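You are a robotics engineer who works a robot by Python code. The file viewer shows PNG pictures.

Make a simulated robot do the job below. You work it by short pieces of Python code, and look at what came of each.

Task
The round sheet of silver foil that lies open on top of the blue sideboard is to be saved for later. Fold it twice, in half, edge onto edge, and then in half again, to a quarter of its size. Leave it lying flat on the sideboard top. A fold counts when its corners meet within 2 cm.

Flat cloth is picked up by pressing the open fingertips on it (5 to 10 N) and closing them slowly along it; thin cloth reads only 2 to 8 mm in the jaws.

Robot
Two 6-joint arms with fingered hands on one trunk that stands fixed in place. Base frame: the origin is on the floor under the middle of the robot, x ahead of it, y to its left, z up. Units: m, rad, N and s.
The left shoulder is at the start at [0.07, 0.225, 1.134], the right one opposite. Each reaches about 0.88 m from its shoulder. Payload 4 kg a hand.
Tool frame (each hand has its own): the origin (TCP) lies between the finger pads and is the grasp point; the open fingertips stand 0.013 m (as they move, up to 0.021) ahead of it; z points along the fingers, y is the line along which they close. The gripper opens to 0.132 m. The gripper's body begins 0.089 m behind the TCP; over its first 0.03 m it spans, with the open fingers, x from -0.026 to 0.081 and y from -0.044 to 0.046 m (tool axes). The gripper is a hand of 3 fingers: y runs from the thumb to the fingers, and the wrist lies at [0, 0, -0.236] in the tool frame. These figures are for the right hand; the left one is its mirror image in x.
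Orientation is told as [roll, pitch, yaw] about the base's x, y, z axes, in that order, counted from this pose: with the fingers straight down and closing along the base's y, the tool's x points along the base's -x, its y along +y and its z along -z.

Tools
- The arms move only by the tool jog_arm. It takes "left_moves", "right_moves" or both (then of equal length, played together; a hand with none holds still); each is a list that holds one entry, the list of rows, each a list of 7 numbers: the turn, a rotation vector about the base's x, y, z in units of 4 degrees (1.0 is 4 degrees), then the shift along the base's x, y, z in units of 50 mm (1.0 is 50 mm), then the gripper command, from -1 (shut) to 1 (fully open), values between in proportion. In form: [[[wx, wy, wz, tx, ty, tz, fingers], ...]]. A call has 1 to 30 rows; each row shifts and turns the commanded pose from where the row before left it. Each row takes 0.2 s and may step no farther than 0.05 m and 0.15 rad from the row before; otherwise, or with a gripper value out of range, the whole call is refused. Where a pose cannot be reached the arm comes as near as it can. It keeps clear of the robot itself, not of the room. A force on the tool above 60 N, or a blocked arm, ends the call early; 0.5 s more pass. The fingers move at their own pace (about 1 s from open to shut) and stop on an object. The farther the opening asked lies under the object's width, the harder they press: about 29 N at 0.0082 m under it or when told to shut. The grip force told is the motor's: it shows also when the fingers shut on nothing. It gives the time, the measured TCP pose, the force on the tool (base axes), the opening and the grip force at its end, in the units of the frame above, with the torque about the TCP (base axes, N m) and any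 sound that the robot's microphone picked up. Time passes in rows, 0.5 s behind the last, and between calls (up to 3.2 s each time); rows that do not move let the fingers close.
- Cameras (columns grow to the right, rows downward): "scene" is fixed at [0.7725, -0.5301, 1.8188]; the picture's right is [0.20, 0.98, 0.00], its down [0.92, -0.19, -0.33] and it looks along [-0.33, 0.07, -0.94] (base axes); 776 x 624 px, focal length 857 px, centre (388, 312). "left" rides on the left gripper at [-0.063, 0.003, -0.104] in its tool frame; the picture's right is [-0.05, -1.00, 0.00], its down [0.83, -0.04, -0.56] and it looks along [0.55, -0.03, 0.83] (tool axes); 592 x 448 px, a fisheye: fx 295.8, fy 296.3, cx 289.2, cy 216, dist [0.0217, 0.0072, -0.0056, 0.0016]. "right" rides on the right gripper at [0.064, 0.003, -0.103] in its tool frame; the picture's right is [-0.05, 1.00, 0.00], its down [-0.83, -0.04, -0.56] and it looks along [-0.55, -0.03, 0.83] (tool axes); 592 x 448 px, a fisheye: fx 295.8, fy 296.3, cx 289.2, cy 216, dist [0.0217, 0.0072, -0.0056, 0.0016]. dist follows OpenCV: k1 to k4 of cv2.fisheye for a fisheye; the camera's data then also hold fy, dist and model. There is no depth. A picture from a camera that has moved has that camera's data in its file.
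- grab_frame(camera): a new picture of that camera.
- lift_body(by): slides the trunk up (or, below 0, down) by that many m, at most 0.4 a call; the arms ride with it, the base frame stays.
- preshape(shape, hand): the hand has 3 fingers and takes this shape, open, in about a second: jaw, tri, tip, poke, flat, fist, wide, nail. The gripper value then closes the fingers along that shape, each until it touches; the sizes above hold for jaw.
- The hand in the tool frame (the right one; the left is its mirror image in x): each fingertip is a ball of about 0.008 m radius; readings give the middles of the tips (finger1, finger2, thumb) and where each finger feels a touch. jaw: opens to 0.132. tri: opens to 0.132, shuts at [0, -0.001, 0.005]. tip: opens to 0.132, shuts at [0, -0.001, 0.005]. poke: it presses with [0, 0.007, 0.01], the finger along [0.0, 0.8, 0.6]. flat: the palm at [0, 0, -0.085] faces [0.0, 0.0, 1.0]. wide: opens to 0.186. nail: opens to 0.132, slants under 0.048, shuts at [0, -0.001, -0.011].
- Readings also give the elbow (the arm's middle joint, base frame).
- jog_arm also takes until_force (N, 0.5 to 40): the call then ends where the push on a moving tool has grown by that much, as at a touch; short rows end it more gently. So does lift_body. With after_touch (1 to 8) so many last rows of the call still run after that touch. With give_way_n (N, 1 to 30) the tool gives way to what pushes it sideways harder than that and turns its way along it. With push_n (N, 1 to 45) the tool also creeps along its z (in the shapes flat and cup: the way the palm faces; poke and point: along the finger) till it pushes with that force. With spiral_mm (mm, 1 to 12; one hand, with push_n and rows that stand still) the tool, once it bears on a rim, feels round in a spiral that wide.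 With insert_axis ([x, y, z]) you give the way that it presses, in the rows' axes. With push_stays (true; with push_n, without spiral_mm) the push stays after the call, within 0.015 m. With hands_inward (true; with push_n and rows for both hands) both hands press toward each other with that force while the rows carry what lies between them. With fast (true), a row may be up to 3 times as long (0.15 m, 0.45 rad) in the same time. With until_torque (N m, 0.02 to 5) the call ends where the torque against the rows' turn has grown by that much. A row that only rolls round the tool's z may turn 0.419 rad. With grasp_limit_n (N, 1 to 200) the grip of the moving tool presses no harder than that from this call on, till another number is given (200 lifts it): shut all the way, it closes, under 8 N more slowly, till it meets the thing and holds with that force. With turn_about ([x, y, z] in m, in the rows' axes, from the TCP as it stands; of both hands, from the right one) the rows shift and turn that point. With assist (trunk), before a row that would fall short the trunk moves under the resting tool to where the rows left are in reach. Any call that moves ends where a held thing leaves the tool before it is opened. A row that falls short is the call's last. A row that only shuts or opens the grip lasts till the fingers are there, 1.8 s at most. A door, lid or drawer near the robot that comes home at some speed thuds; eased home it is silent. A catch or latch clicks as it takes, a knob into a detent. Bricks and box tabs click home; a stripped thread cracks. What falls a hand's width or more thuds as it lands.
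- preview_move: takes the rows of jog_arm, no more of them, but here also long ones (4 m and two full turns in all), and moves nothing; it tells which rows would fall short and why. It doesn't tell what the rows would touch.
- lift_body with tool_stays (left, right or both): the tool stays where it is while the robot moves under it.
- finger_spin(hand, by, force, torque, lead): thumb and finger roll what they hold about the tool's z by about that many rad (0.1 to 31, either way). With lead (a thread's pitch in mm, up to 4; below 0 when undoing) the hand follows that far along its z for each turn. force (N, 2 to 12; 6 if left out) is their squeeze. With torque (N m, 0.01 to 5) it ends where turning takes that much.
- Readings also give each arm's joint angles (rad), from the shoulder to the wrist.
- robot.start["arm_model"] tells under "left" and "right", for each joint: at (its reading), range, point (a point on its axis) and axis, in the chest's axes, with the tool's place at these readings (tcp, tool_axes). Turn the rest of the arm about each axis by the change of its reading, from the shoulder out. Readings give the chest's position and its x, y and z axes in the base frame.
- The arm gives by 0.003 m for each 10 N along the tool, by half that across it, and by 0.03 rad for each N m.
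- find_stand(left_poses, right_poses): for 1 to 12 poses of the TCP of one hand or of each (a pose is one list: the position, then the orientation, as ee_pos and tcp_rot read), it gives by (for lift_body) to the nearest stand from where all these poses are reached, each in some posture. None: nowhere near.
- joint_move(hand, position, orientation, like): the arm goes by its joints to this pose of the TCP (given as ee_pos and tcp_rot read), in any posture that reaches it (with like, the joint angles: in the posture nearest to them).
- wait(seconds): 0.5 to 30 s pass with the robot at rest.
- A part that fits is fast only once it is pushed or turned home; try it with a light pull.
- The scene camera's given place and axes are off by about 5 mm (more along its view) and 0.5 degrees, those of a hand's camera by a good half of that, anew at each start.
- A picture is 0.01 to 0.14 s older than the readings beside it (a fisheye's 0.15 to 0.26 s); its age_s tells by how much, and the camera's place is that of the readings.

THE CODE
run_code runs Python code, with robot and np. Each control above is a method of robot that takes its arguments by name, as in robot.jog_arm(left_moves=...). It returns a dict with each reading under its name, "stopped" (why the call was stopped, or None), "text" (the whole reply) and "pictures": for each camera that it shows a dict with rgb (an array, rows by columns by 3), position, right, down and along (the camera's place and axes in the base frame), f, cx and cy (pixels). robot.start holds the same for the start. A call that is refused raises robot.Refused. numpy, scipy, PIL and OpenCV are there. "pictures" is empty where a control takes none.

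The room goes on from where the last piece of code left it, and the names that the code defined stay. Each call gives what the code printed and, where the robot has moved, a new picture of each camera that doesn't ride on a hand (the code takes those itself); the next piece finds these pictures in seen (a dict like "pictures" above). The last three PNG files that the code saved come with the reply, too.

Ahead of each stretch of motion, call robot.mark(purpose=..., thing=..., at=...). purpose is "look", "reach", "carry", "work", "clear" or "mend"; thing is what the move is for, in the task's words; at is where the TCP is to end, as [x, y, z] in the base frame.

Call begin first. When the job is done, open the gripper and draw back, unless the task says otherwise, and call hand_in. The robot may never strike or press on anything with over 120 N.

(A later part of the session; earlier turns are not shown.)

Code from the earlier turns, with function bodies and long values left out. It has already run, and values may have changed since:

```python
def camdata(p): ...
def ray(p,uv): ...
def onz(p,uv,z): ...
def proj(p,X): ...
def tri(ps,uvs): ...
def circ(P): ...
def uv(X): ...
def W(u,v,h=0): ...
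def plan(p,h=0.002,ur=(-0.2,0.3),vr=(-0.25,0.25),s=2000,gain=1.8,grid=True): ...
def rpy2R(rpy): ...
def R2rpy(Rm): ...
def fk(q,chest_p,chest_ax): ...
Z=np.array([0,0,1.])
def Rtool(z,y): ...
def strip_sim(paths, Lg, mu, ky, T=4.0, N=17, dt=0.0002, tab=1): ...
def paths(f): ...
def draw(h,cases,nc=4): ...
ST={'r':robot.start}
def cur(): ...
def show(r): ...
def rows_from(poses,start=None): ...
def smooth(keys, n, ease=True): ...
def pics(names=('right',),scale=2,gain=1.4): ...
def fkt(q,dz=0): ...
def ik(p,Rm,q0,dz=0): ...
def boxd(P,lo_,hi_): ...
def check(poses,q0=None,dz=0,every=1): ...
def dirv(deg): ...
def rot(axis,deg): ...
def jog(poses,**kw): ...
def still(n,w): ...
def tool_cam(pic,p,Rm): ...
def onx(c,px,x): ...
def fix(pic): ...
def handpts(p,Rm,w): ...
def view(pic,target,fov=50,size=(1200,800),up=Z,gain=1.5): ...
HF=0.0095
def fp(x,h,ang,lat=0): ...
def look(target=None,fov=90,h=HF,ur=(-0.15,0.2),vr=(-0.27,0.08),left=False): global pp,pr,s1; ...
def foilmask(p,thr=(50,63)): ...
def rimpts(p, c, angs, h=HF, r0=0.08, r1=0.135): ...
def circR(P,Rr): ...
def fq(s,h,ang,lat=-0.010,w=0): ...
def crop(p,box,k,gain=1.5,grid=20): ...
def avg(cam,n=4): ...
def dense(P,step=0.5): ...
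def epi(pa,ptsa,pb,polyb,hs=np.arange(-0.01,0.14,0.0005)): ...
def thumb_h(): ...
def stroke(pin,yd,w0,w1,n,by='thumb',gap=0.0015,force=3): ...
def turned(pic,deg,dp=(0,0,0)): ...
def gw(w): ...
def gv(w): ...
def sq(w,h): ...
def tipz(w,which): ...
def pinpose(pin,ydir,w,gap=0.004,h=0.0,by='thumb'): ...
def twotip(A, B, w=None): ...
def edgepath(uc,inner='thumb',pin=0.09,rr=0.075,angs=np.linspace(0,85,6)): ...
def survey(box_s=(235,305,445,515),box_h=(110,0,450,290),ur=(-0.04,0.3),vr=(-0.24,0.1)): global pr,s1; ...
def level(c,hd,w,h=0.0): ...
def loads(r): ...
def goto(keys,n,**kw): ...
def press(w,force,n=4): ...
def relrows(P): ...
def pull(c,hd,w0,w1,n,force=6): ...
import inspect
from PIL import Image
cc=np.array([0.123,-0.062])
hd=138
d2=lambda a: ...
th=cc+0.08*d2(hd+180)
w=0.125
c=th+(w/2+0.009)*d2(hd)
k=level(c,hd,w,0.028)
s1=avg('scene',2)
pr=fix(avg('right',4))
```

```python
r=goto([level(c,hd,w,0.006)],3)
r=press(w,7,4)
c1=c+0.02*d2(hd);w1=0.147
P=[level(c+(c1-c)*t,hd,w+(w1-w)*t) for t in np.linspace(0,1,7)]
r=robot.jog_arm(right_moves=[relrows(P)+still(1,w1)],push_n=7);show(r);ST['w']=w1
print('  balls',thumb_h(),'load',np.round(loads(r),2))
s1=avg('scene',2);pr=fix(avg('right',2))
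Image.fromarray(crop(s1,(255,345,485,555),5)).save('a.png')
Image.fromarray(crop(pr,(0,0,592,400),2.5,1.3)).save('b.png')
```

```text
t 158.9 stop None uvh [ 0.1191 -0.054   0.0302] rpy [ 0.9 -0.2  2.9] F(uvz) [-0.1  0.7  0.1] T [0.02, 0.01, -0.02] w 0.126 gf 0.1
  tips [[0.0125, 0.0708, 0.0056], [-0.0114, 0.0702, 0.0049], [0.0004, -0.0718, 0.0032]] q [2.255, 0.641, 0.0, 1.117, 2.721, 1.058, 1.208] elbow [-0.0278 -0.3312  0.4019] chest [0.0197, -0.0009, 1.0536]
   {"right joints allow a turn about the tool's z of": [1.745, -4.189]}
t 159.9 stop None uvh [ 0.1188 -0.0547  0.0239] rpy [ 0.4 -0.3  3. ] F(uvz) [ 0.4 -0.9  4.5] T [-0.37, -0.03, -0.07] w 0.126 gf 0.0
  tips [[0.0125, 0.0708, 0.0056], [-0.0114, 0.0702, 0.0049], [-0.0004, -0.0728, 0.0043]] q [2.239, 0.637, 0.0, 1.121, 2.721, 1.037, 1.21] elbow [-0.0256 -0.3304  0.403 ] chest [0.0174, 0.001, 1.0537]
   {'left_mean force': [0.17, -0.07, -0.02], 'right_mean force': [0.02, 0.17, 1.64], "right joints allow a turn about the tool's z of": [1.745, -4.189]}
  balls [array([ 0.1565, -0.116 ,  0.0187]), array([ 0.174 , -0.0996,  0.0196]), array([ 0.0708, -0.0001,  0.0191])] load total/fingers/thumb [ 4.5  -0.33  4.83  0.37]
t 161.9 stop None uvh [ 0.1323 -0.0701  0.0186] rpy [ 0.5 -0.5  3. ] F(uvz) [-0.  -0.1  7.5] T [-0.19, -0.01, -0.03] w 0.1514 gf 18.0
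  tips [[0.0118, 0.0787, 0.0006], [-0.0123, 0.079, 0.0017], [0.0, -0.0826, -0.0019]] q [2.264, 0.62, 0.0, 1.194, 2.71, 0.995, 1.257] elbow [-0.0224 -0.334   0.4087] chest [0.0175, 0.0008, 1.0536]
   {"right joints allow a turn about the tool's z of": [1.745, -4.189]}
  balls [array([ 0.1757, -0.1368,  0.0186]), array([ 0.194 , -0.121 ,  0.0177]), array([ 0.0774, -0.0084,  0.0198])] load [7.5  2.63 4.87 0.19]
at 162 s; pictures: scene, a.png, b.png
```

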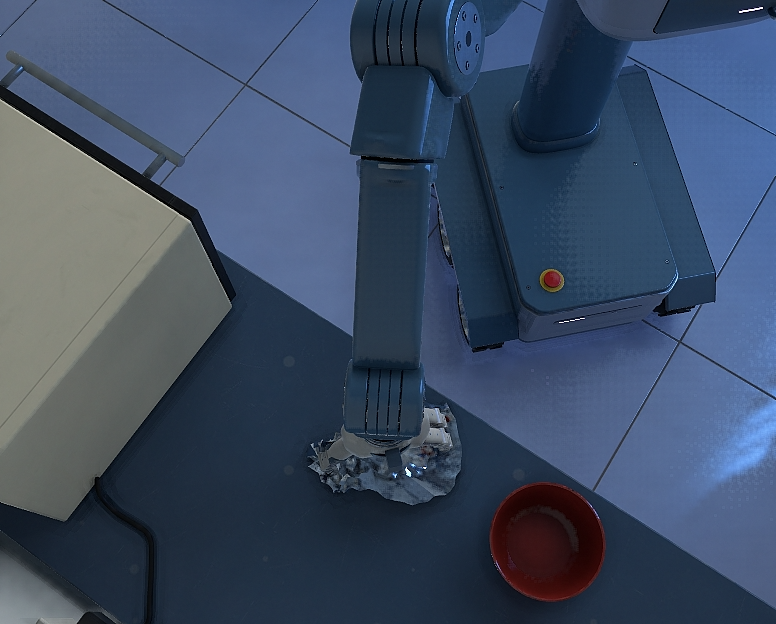

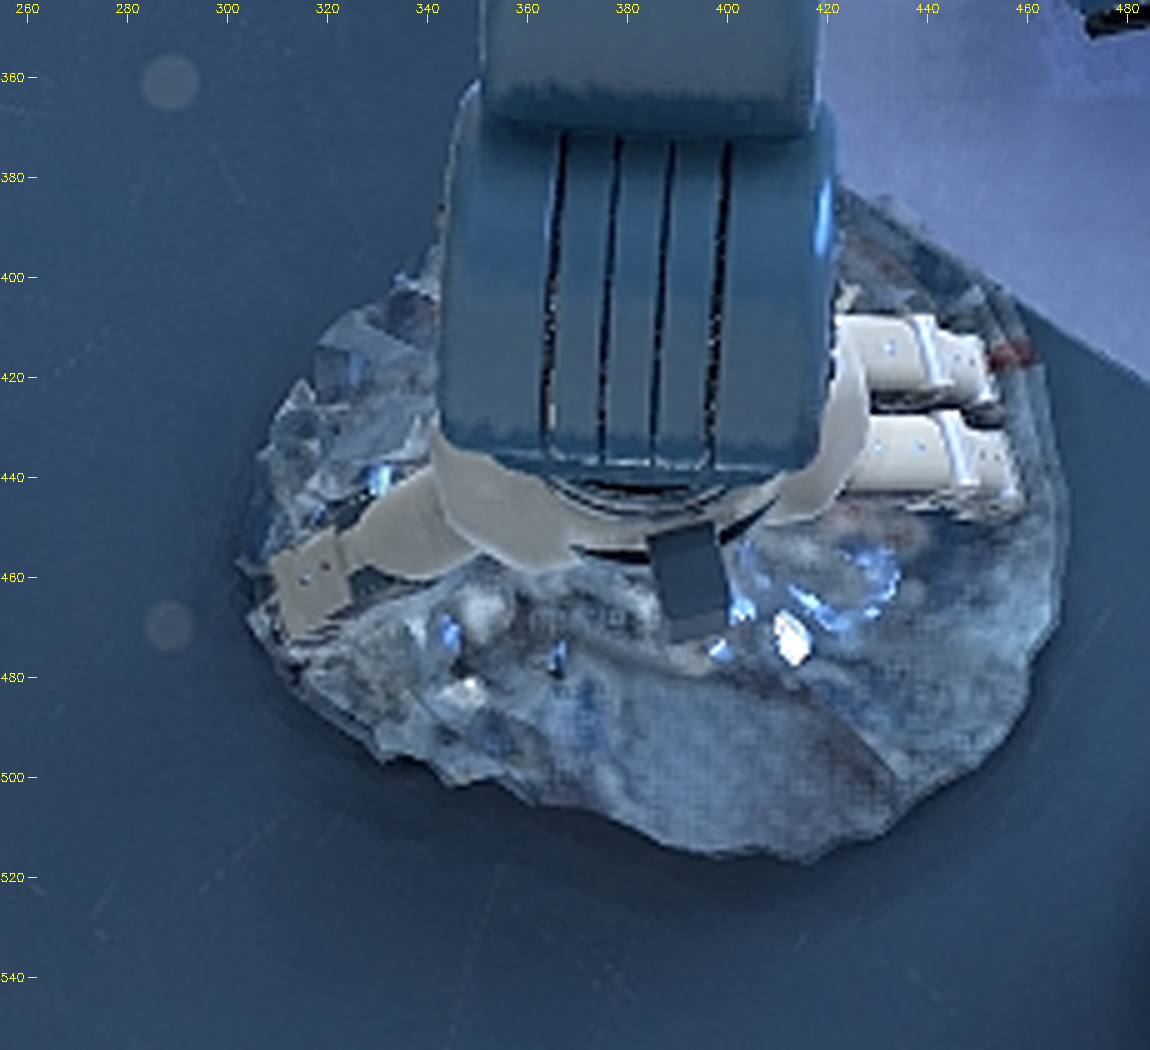

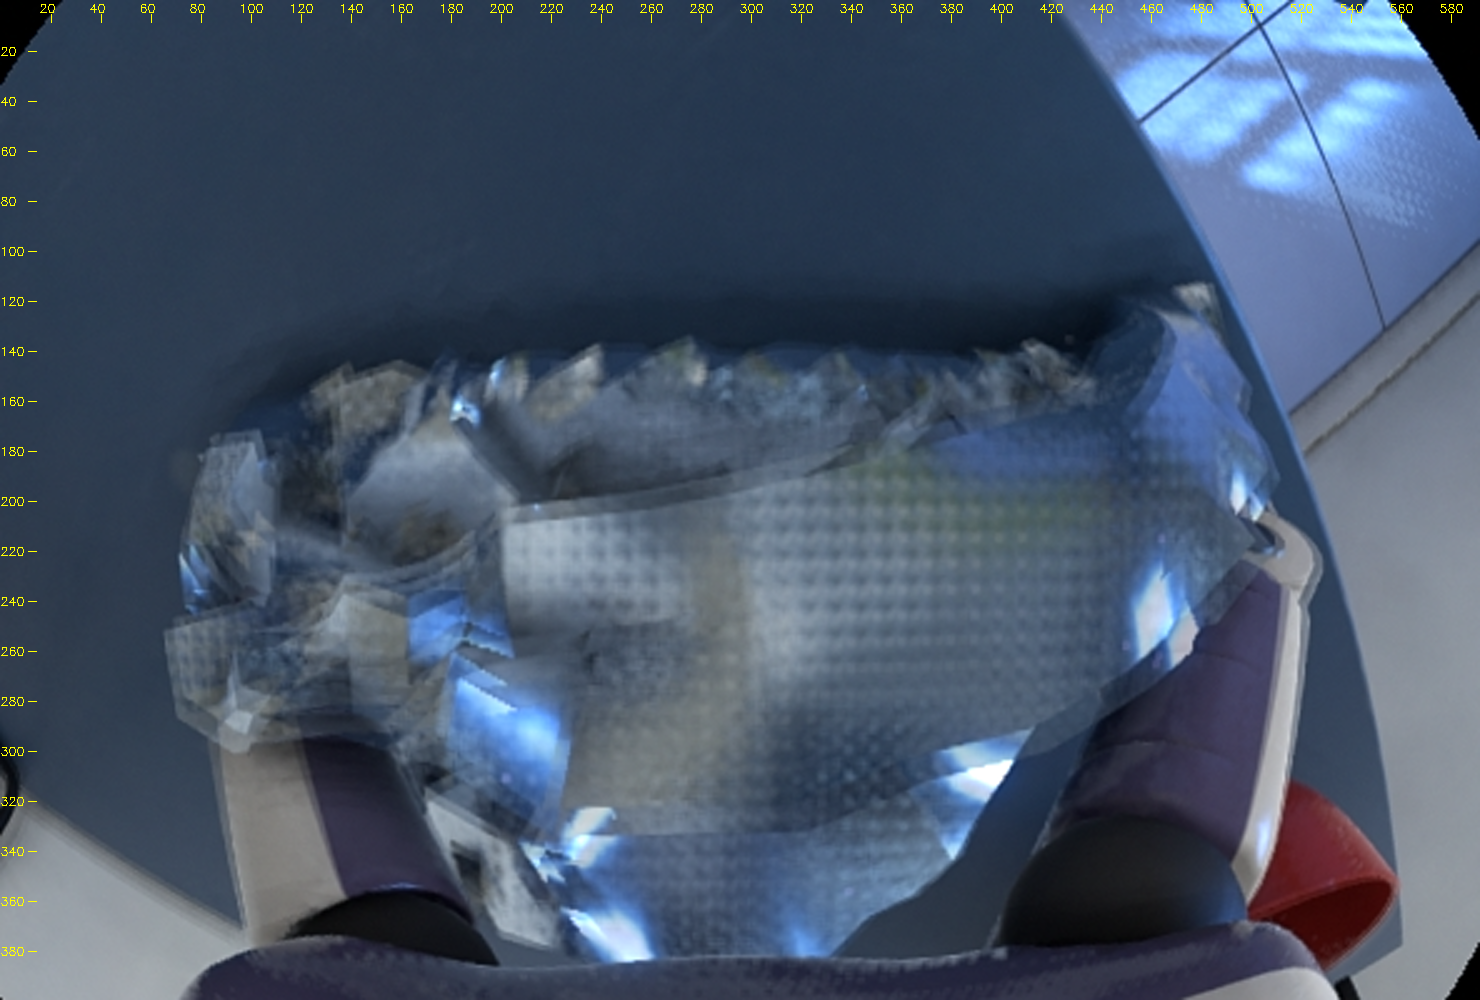

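```python
s1=robot.grab_frame(camera='scene')['pictures']['scene'];g=robot.grab_frame(camera='right');pr=fix(g['pictures']['right']);print(g['text'])
Image.fromarray(crop(s1,(255,345,485,555),5)).save('a.png')
Image.fromarray(crop(pr,(0,0,592,448),2.5,1.3)).save('b.png')
```

```text
taken
at 163 s; pictures: a.png, b.png
```

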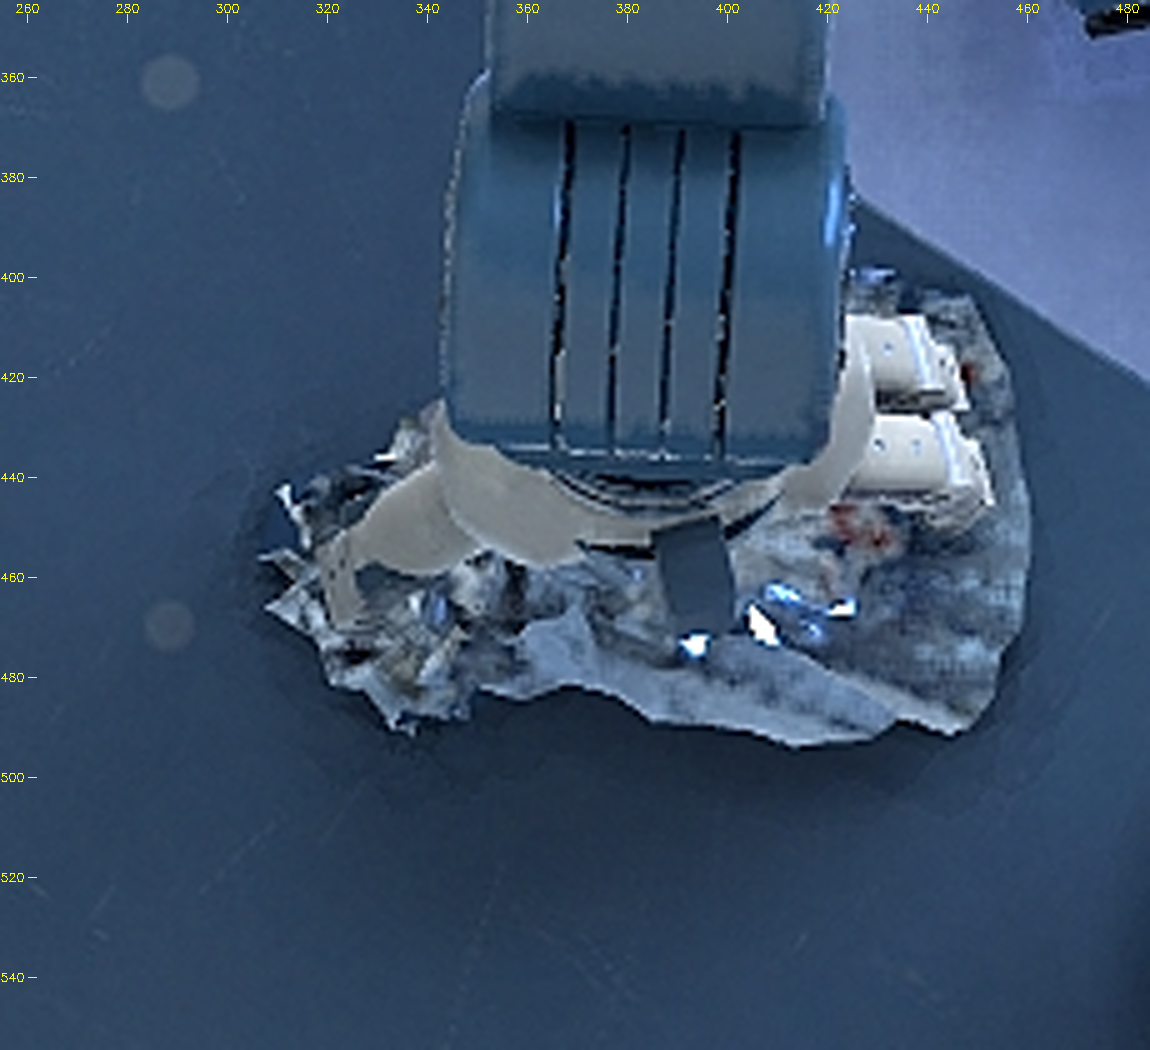

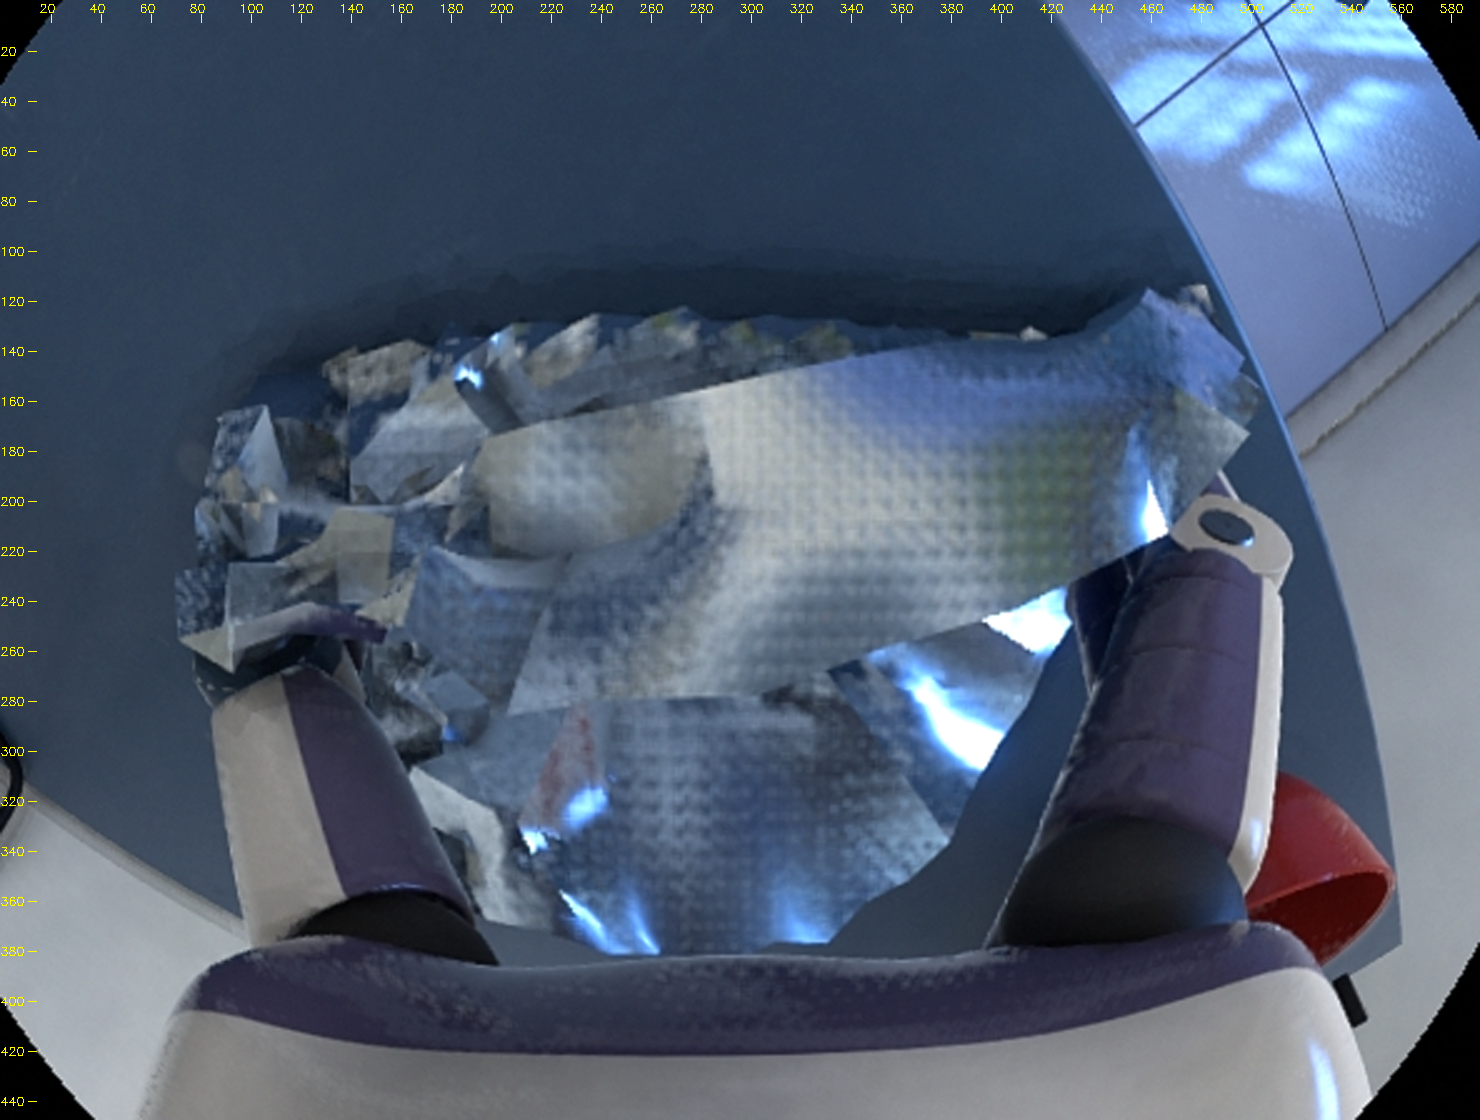

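```python
robot.mark(purpose='clear',thing='silver foil',at=list(cur()[0]+0.02*Z))
rows=[[0,0,0,0,0,0.004/0.05,gv(w1)],[0,0,0,0,0,0.005/0.05,gv(w1)],[0,0,0,0,0,0.006/0.05,gv(0.14)],[0,0,0,0,0,0.006/0.05,gv(0.135)],[0,0,0,0,0,0,gv(0.135)]]
r=robot.jog_arm(right_moves=[rows]);show(r);ST['w']=0.135;print(thumb_h())
s1=robot.grab_frame(camera='scene')['pictures']['scene'];g=robot.grab_frame(camera='right');pr=fix(g['pictures']['right']);print(g['text'])
Image.fromarray(crop(s1,(255,345,485,555),5)).save('a.png')
Image.fromarray(crop(pr,(0,0,592,448),2.5,1.3)).save('b.png')
```

```text
t 164.7 stop None uvh [ 0.133  -0.0704  0.0369] rpy [ 0.9 -0.3  2.7] F(uvz) [ 0.2 -0.9 -0.6] T [-0.02, 0.03, -0.03] w 0.1327 gf 0.0
  tips [[0.0128, 0.0768, 0.0037], [-0.012, 0.0765, 0.0035], [0.0005, -0.0763, 0.0033]] q [2.297, 0.616, 0.0, 1.183, 2.71, 1.04, 1.258] elbow [-0.0231 -0.3357  0.4154] chest [0.0206, 0.0001, 1.0528]
   {"right joints allow a turn about the tool's z of": [1.745, -4.189]}
[array([ 0.1748, -0.1361,  0.0343]), array([ 0.1931, -0.1193,  0.0346]), array([ 0.0817, -0.014 ,  0.0325])]
taken
at 165 s; pictures: scene, a.png, b.png
```

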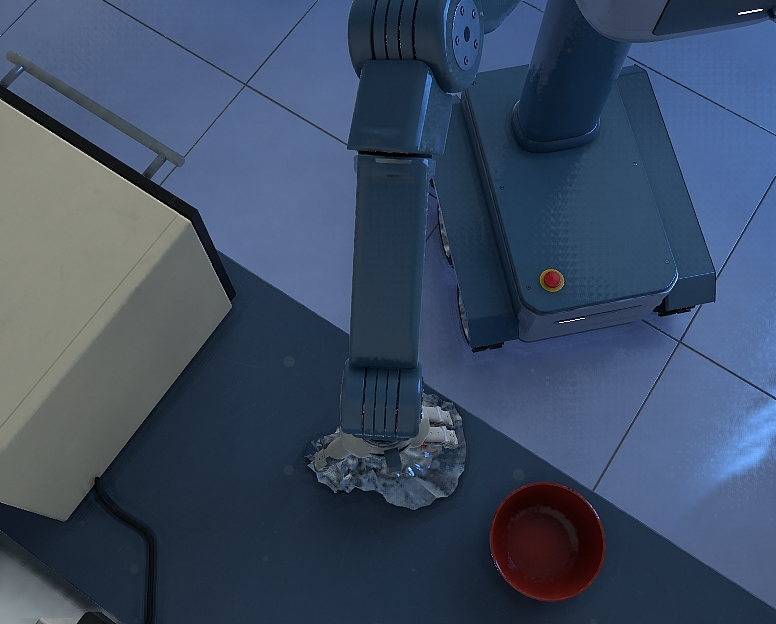

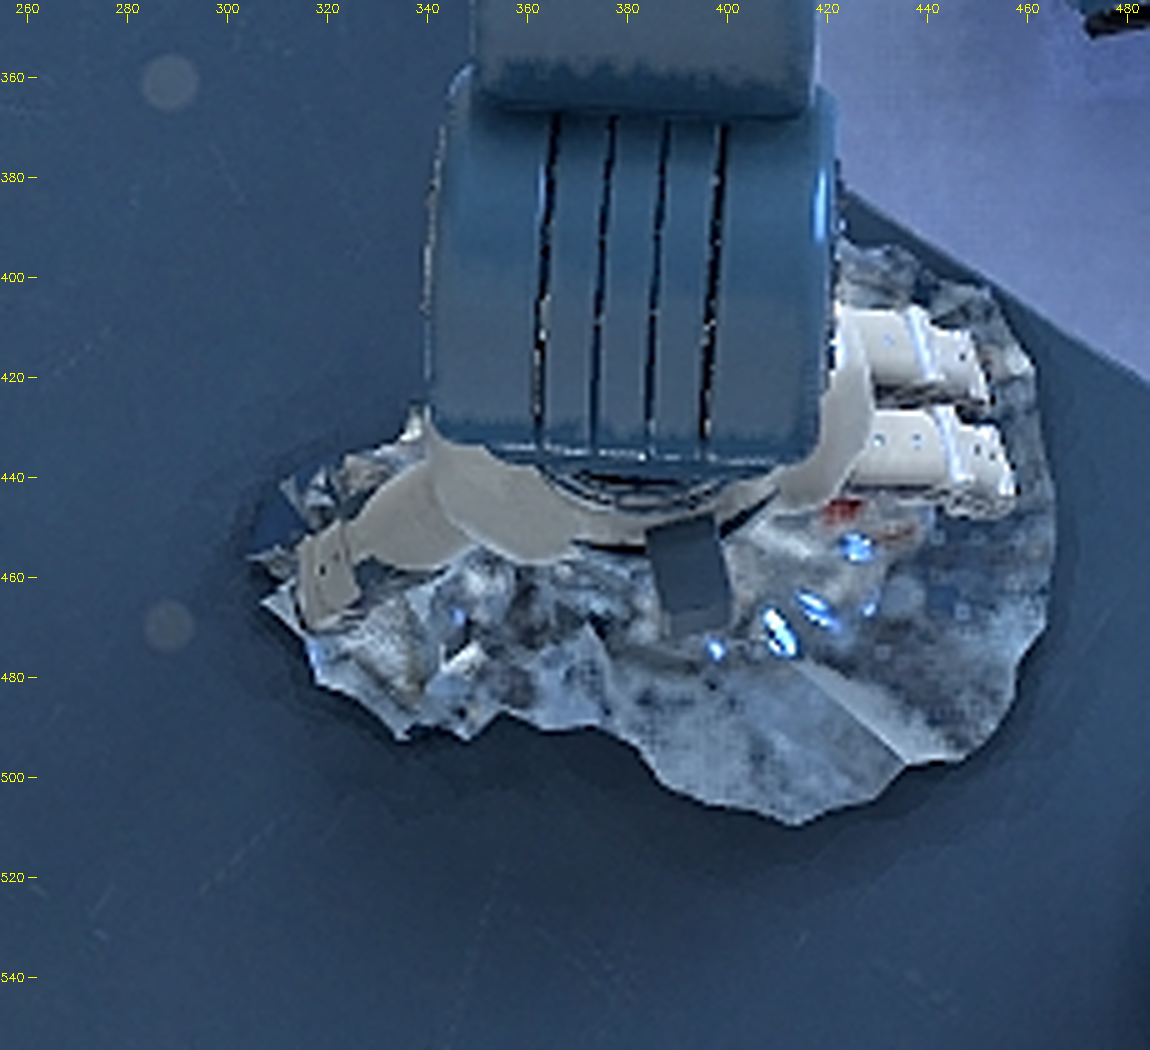

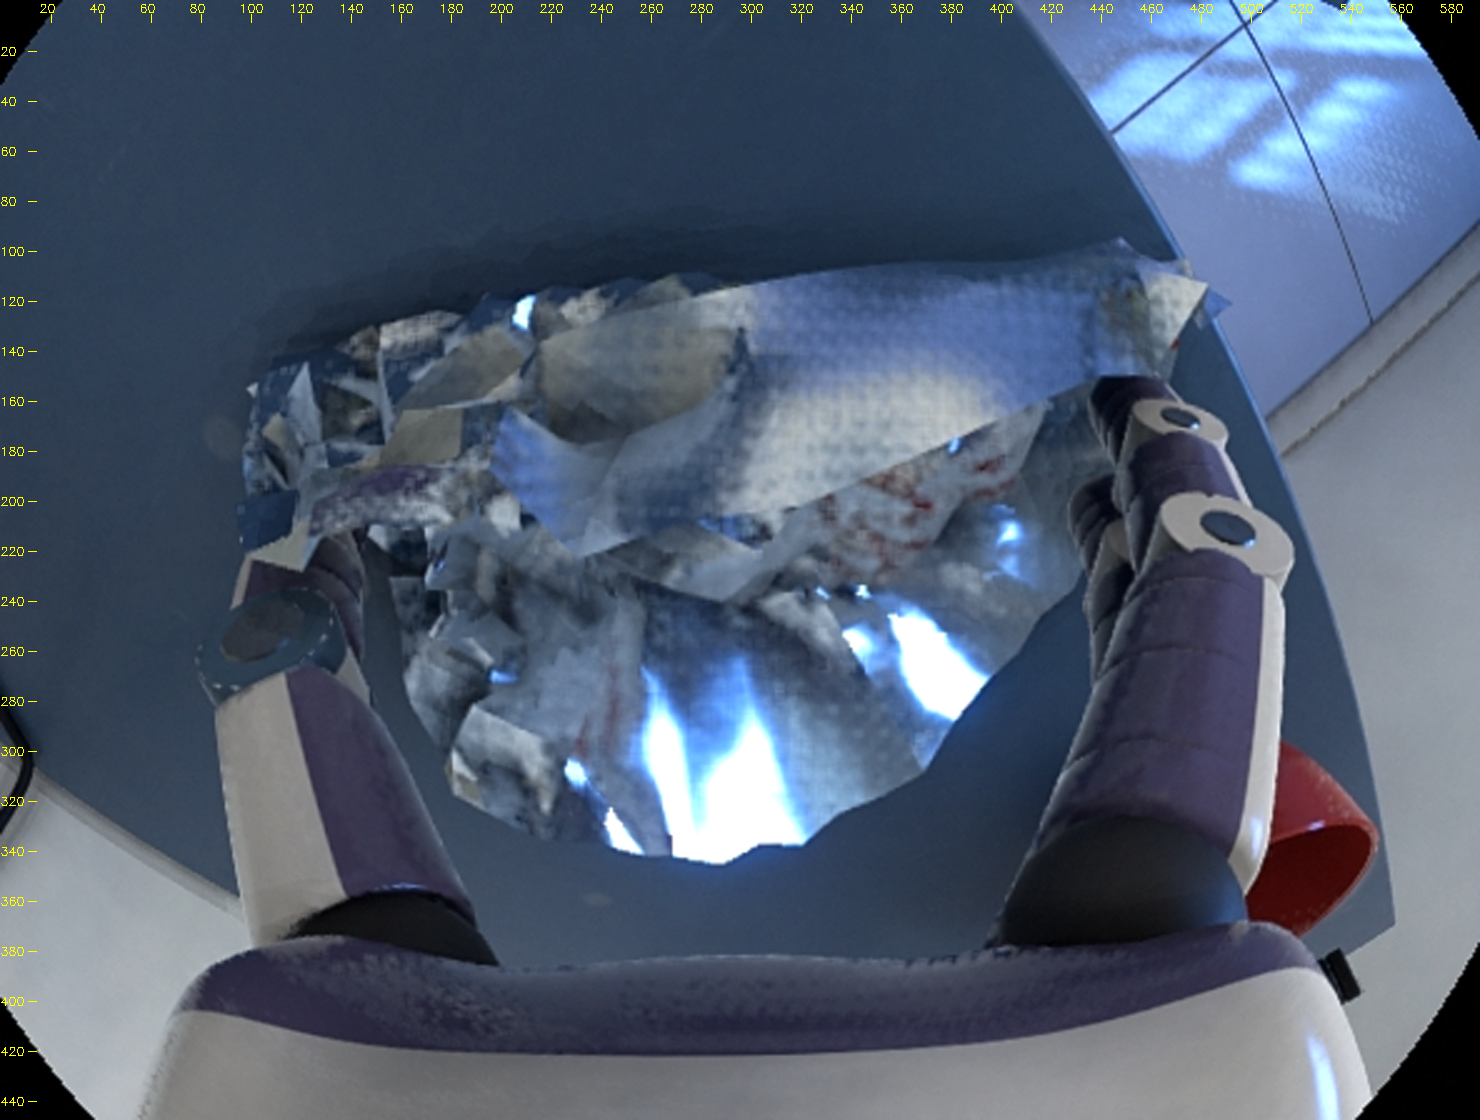

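```python
p0,R0_=cur()
cb=np.array([0.128,-0.072])
robot.mark(purpose='mend',thing='raised sides of the silver foil',at=list(W(cb[0],cb[1],0.135)))
r=goto([(p0+0.055*Z,R0_,0.125),(W(cb[0],cb[1],0.118),Rtool(-Z,dirv(160)),0.115),(W(cb[0],cb[1]-0.004,0.135),Rtool(-Z,dirv(228)),0.10)],14)
r=robot.wait(seconds=0.5);show(r)
s1=avg('scene',2);pr=fix(avg('right',3))
Image.fromarray(crop(s1,(255,345,485,555),5)).save('a.png')
Image.fromarray(crop(pr,(100,0,480,300),4,1.3)).save('b.png')
```

```text
Traceback (most recent call last):
  File "code70", line 4, in <module>
    r=goto([(p0+0.055*Z,R0_,0.125),(W(cb[0],cb[1],0.118),Rtool(-Z,dirv(160)),0.115),(W(cb[0],cb[1]-0.004,0.135),Rtool(-Z,dirv(228)),0.10)],14)
  File "code60", line 11, in goto
    pv=robot.preview_move(right_moves=[rows_from(poses)])['text']
                                       ~~~~~~~~~^^^^^^^
  File "code6", line 19, in rows_from
    assert np.linalg.norm(rv)<0.1499 and np.linalg.norm(d)<0.0499,(np.linalg.norm(rv),np.linalg.norm(d))
           ^^^^^^^^^^^^^^^^^^^^^^^^^^^^^^^^^^^^^^^^^^^^^^^^^^^^^^
AssertionError: (0.1533362166653659, 0.009510801362706624)
at 165 s; pictures: none, as the robot has not moved
```

```python
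r=goto([(p0+0.055*Z,R0_,0.125),(W(cb[0],cb[1],0.118),Rtool(-Z,dirv(160)),0.115),(W(cb[0],cb[1]-0.004,0.135),Rtool(-Z,dirv(228)),0.10)],17)
s1=avg('scene',2);robot.grab_frame(camera='right');pr=fix(avg('right',3))
Image.fromarray(crop(s1,(255,345,485,555),5)).save('a.png')
Image.fromarray(crop(pr,(100,0,480,300),4,1.3)).save('b.png')
```

```text
t 168.4 stop None uvh [ 0.1253 -0.0763  0.1352] rpy [ 0.  -0.2 92.6] F(uvz) [-0.4 -0.1  0.4] T [0.0, 0.0, 0.03] w 0.1008 gf 0.1
  tips [[0.012, 0.0582, 0.0051], [-0.0114, 0.0584, 0.0052], [-0.0006, -0.0588, 0.0037]] q [2.48, 0.602, 0.0, 1.166, 2.662, 1.239, -0.286] elbow [-0.0435 -0.3611  0.4568] chest [0.0206, -0.0, 1.0528]
   {"right joints allow a turn about the tool's z of": [3.316, -2.618]}
at 168 s; pictures: scene, a.png, b.png
```

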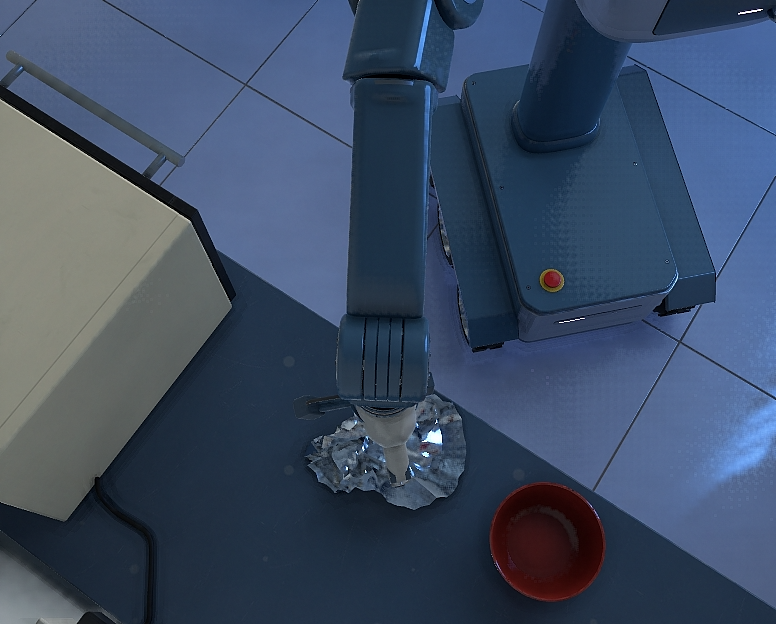

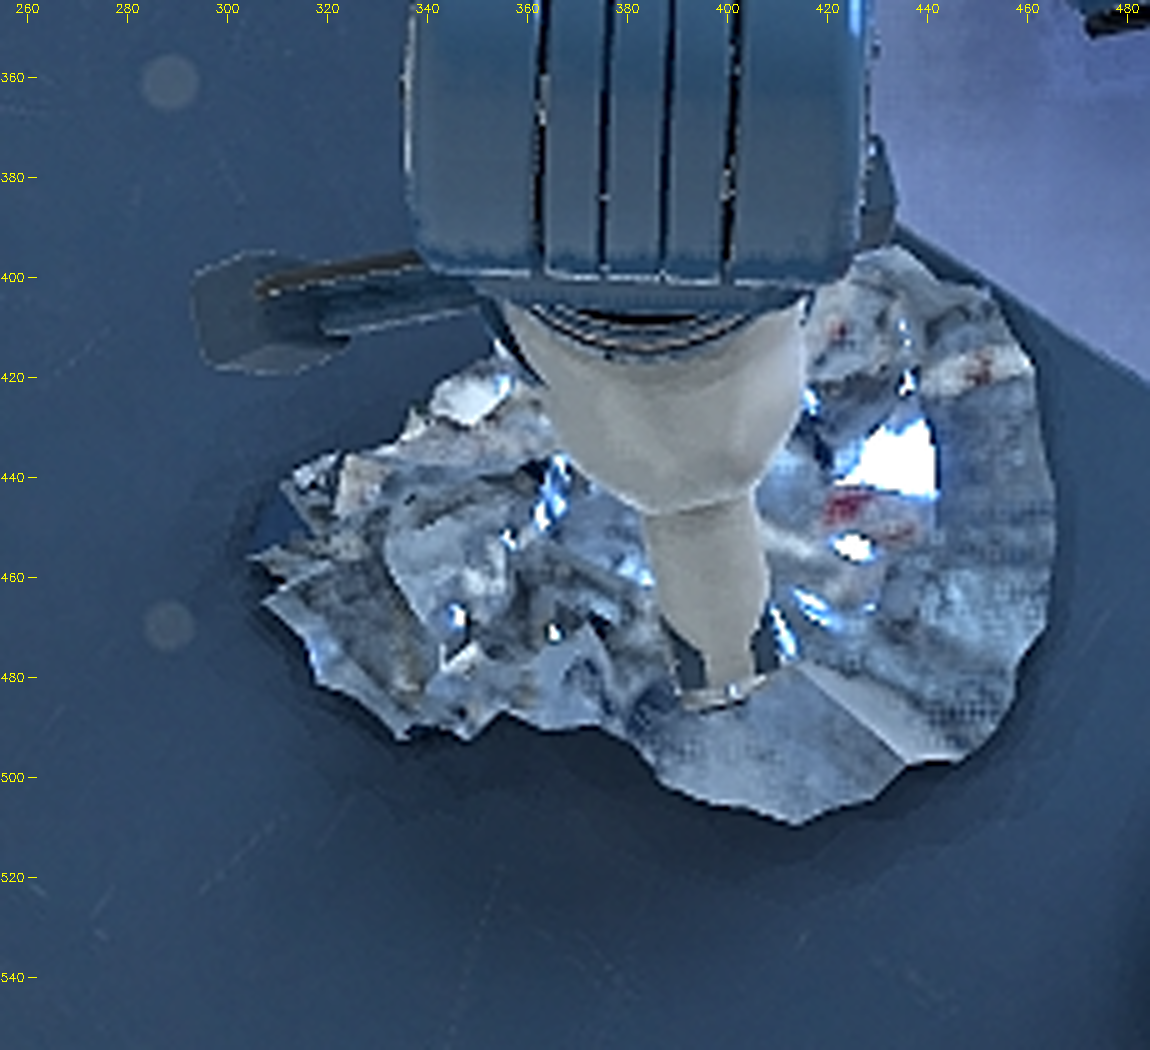

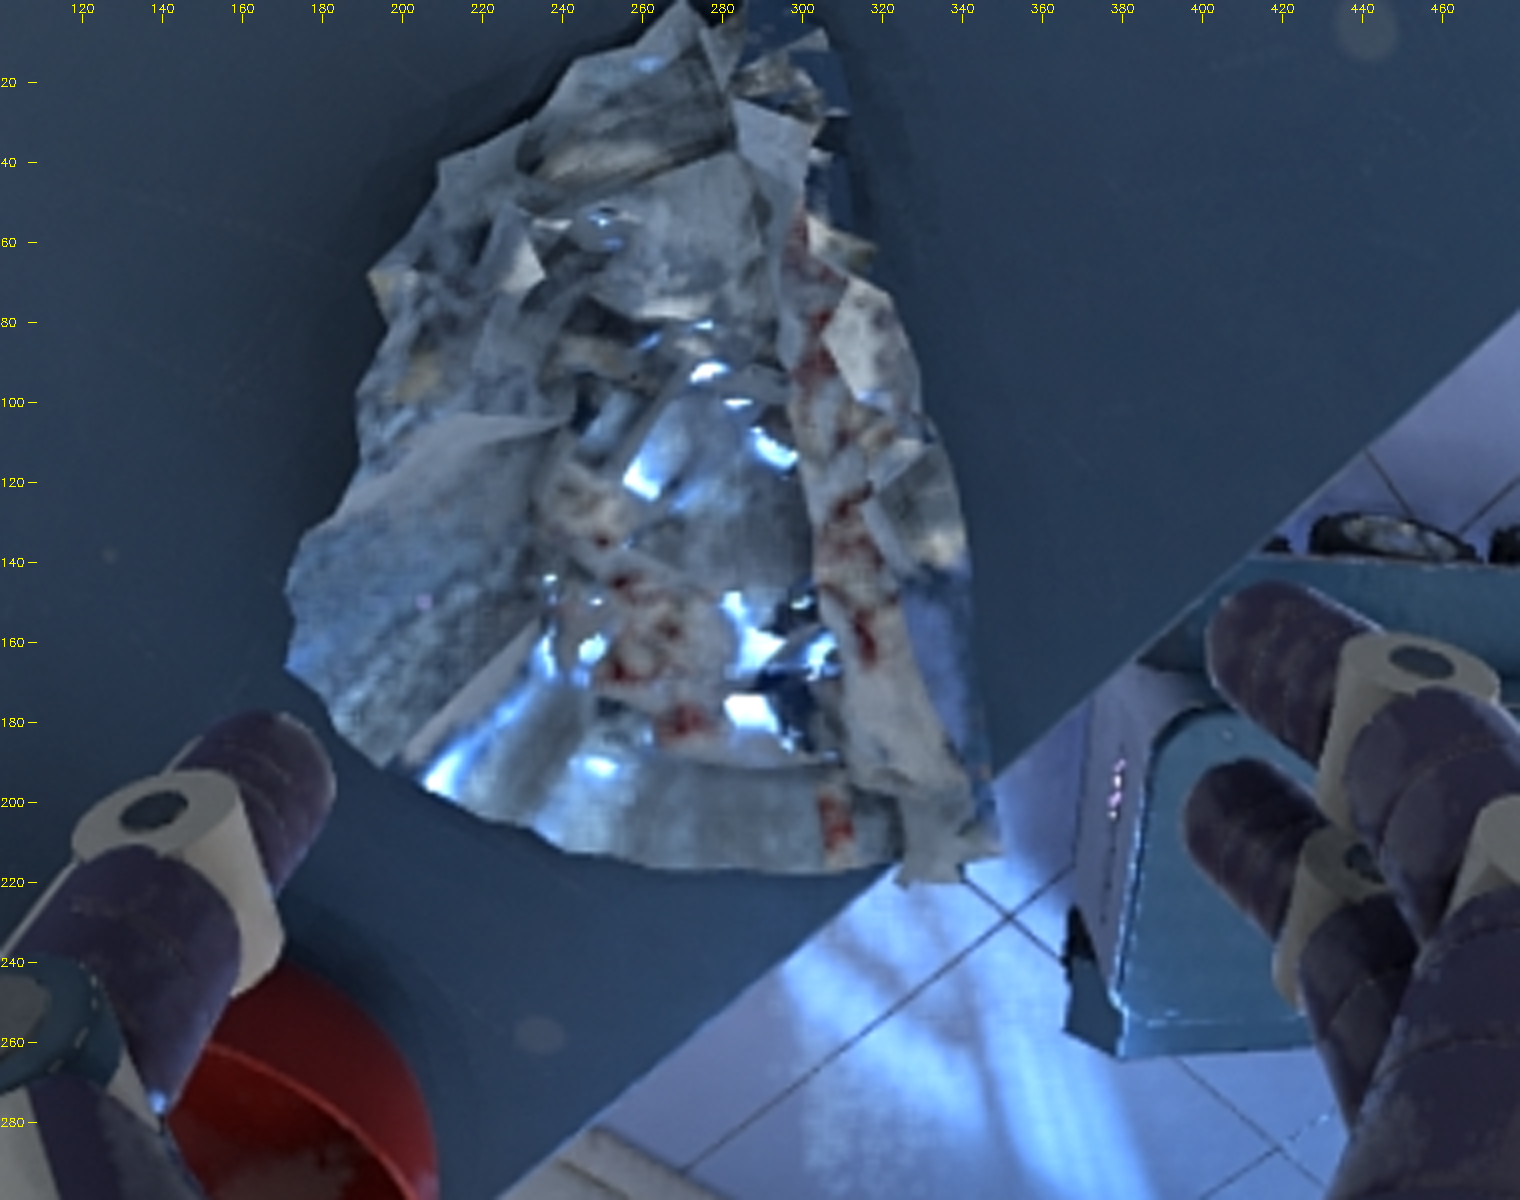

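```python
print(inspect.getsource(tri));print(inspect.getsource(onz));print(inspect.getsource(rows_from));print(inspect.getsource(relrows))
for a,b in [((436,497),(200,191)),((414,509),(172,166)),((388,500),(175,136)),((307,465),(272,0)),((335,492),(210,40)),((418,478),(238,152)),((461,420),(322,216))]:
    print(a,b,tri(s1,a,pr,b))
print(uv(np.array(pr['position'])))
for px in [(238,140),(303,140),(270,140),(270,90),(270,50),(280,190)]:
    print(px,uv(onz(pr,px,0.79+HF)))
```

```text
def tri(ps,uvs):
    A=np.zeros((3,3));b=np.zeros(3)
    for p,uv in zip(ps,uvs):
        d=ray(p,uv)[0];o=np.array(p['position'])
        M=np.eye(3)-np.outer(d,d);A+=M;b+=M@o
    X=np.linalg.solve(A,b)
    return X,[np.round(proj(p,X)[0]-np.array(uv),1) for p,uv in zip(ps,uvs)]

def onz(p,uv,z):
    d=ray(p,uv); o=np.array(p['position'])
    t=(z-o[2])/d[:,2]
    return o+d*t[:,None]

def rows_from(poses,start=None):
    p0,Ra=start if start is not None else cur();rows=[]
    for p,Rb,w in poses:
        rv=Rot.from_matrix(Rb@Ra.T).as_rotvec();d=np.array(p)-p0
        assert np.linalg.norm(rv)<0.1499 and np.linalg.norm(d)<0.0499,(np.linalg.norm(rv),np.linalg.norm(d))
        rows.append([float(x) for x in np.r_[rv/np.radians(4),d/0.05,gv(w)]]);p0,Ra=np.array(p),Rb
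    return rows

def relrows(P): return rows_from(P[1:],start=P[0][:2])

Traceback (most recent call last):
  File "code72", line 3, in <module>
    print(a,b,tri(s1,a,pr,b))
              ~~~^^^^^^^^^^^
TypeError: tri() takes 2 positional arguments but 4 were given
at 168 s; pictures: none, as the robot has not moved
```

```python
def lat(X,c=(0.12,-0.06),hd=228):
    q=uv(X)[0];d=q[:2]-np.array(c);return np.round([d@d2(hd),d@d2(hd-90),q[2]],3)
for a,b in [((436,497),(200,191)),((414,509),(172,166)),((388,500),(175,136)),((307,465),(272,0)),((335,492),(210,40)),((418,478),(238,152)),((461,420),(322,216)),((452,402),(348,212)),((432,394),(335,185))]:
    X,e=tri([s1,pr],[a,b]);print(a,b,uv(X)[0],lat(X),e)
print(uv(np.array(pr['position'])))
for px in [(238,140),(303,140),(270,140),(270,90),(270,50),(280,190)]:
    X=onz(pr,px,0.79+HF);print(px,uv(X),lat(X))
for px in [(318,130),(325,145),(308,90),(341,140)]:
    for h in (0.04,0.06,0.08): print(px,h,lat(onz(pr,px,0.79+h)))
```

```text
(436, 497) (200, 191) [ 0.2134 -0.0548  0.0381] [-0.073  0.059  0.038] [array([ 2.7, -4.4]), array([-5.5, -4.9])]
(414, 509) (172, 166) [ 0.2013 -0.0266  0.053 ] [-0.083  0.03   0.053] [array([ 2.7, -3. ]), array([-4. , -4.8])]
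(388, 500) (175, 136) [ 0.1731 -0.0167  0.0679] [-0.068  0.003  0.068] [array([ 2.9, -2.5]), array([-3.7, -5.5])]
(307, 465) (272, 0) [ 0.0694 -0.0011  0.0113] [-0.002 -0.078  0.011] [array([3.6, 0.4]), array([ 1.6, -5.6])]
(335, 492) (210, 40) [0.1174 0.0076 0.0396] [-0.043 -0.052  0.04 ] [array([ 3.3, -0.9]), array([-0.8, -5.8])]
(418, 478) (238, 152) [ 0.1826 -0.0642  0.0005] [-0.044  0.045  0.   ] [array([ 1.4, -2.3]), array([-2.7, -2.5])]
(461, 420) (322, 216) [ 0.181  -0.1575  0.0024] [0.02  0.113 0.002] [array([-0.9, -9.2]), array([-11.4,  -2.4])]
(452, 402) (348, 212) [ 0.1591 -0.1673  0.0108] [0.043 0.106 0.011] [array([-2.2, -9.1]), array([-12.2,  -1. ])]
(432, 394) (335, 185) [ 0.1428 -0.1538  0.0012] [0.046 0.085 0.001] [array([0.1, 2.6]), array([3.3, 0.8])]
[[ 0.0855 -0.0323  0.2384]]
(238, 140) [[ 0.171  -0.0591  0.0095]] [-0.039  0.033  0.01 ]
(303, 140) [[ 0.1339 -0.097   0.0095]] [0.014 0.037 0.01 ]
(270, 140) [[ 0.1528 -0.078   0.0095]] [-0.012  0.035  0.01 ]
(270, 90) [[ 0.1231 -0.0497  0.0095]] [-0.009 -0.006  0.01 ]
(270, 50) [[ 0.101  -0.0283  0.0095]] [-0.007 -0.036  0.01 ]
(280, 190) [[ 0.1804 -0.1162  0.0095]] [-0.007  0.082  0.01 ]
(318, 130) 0.04 [0.024 0.019 0.04 ]
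(318, 130) 0.06 [0.022 0.013 0.06 ]
(318, 130) 0.08 [0.021 0.006 0.08 ]
(325, 145) 0.04 [0.029 0.03  0.04 ]
(325, 145) 0.06 [0.027 0.023 0.06 ]
(325, 145) 0.08 [0.024 0.016 0.08 ]
(308, 90) 0.04 [ 0.018 -0.009  0.04 ]
(308, 90) 0.06 [ 0.017 -0.013  0.06 ]
(308, 90) 0.08 [ 0.016 -0.016  0.08 ]
(341, 140) 0.04 [0.04  0.027 0.04 ]
(341, 140) 0.06 [0.037 0.02  0.06 ]
(341, 140) 0.08 [0.034 0.013 0.08 ]
at 168 s; pictures: none, as the robot has not moved
```

```python
hd=228;cb=np.array([0.128,-0.054]);L_=d2(hd)
robot.mark(purpose='mend',thing='raised sides of the silver foil',at=list(level(cb,hd,0.13,0.008)[0]))
r=goto([level(cb-0.01*L_,hd,0.014,0.075),level(cb-0.006*L_,hd,0.014,0.04),level(cb,hd,0.022,0.02)],8)
P=[level(cb,hd,w_,h_) for w_,h_ in [(0.036,0.018),(0.05,0.018),(0.064,0.018),(0.078,0.017),(0.09,0.015),(0.102,0.013),(0.114,0.010),(0.124,0.007)]]
r=jog(P+[P[-1]]);ST['w']=0.124;print(thumb_h(),np.round(loads(r),2))
def snap(bs=(255,345,485,555),bh=(0,0,592,400),kh=2.5):
    global s1,pr
    s1=avg('scene',2);pr=fix(avg('right',2))
    Image.fromarray(crop(s1,bs,5)).save('a.png');Image.fromarray(crop(pr,bh,kh,1.3)).save('b.png')
snap()
```

```text
t 170.5 stop None uvh [ 0.1286 -0.0523  0.0424] rpy [ 2.4 -0.1 92.6] F(uvz) [ 0.4 -0.1  0.4] T [0.0, 0.0, 0.01] w 0.0158 gf 0.0
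  tips [[0.0113, 0.0077, 0.0028], [-0.0129, 0.0083, 0.0034], [0.0005, -0.0109, 0.0011]] q [2.213, 0.583, 0.0, 1.028, 2.759, 1.15, -0.363] elbow [-0.0061 -0.3321  0.4033] chest [0.0206, -0.0, 1.0528]
   {"right joints allow a turn about the tool's z of": [3.316, -2.618]}
t 172.8 stop None uvh [ 0.1288 -0.0544  0.032 ] rpy [ 0.5  0.  93. ] F(uvz) [ 0.4 -0.5  0.3] T [0.01, -0.01, 0.0] w 0.1215 gf 0.0
  tips [[0.012, 0.0691, 0.0049], [-0.0126, 0.0688, 0.0053], [-0.0006, -0.0706, 0.0039]] q [2.234, 0.604, 0.0, 1.098, 2.737, 1.072, -0.349] elbow [-0.0138 -0.3306  0.4044] chest [0.0206, -0.0, 1.0528]
   {"right joints allow a turn about the tool's z of": [3.316, -2.618]}
[array([ 0.0692, -0.0913,  0.0277]), array([ 0.0857, -0.1095,  0.0273]), array([ 0.182 , -0.008 ,  0.0275])] [0.3  0.07 0.23 0.01]
at 173 s; pictures: scene, a.png, b.png
```

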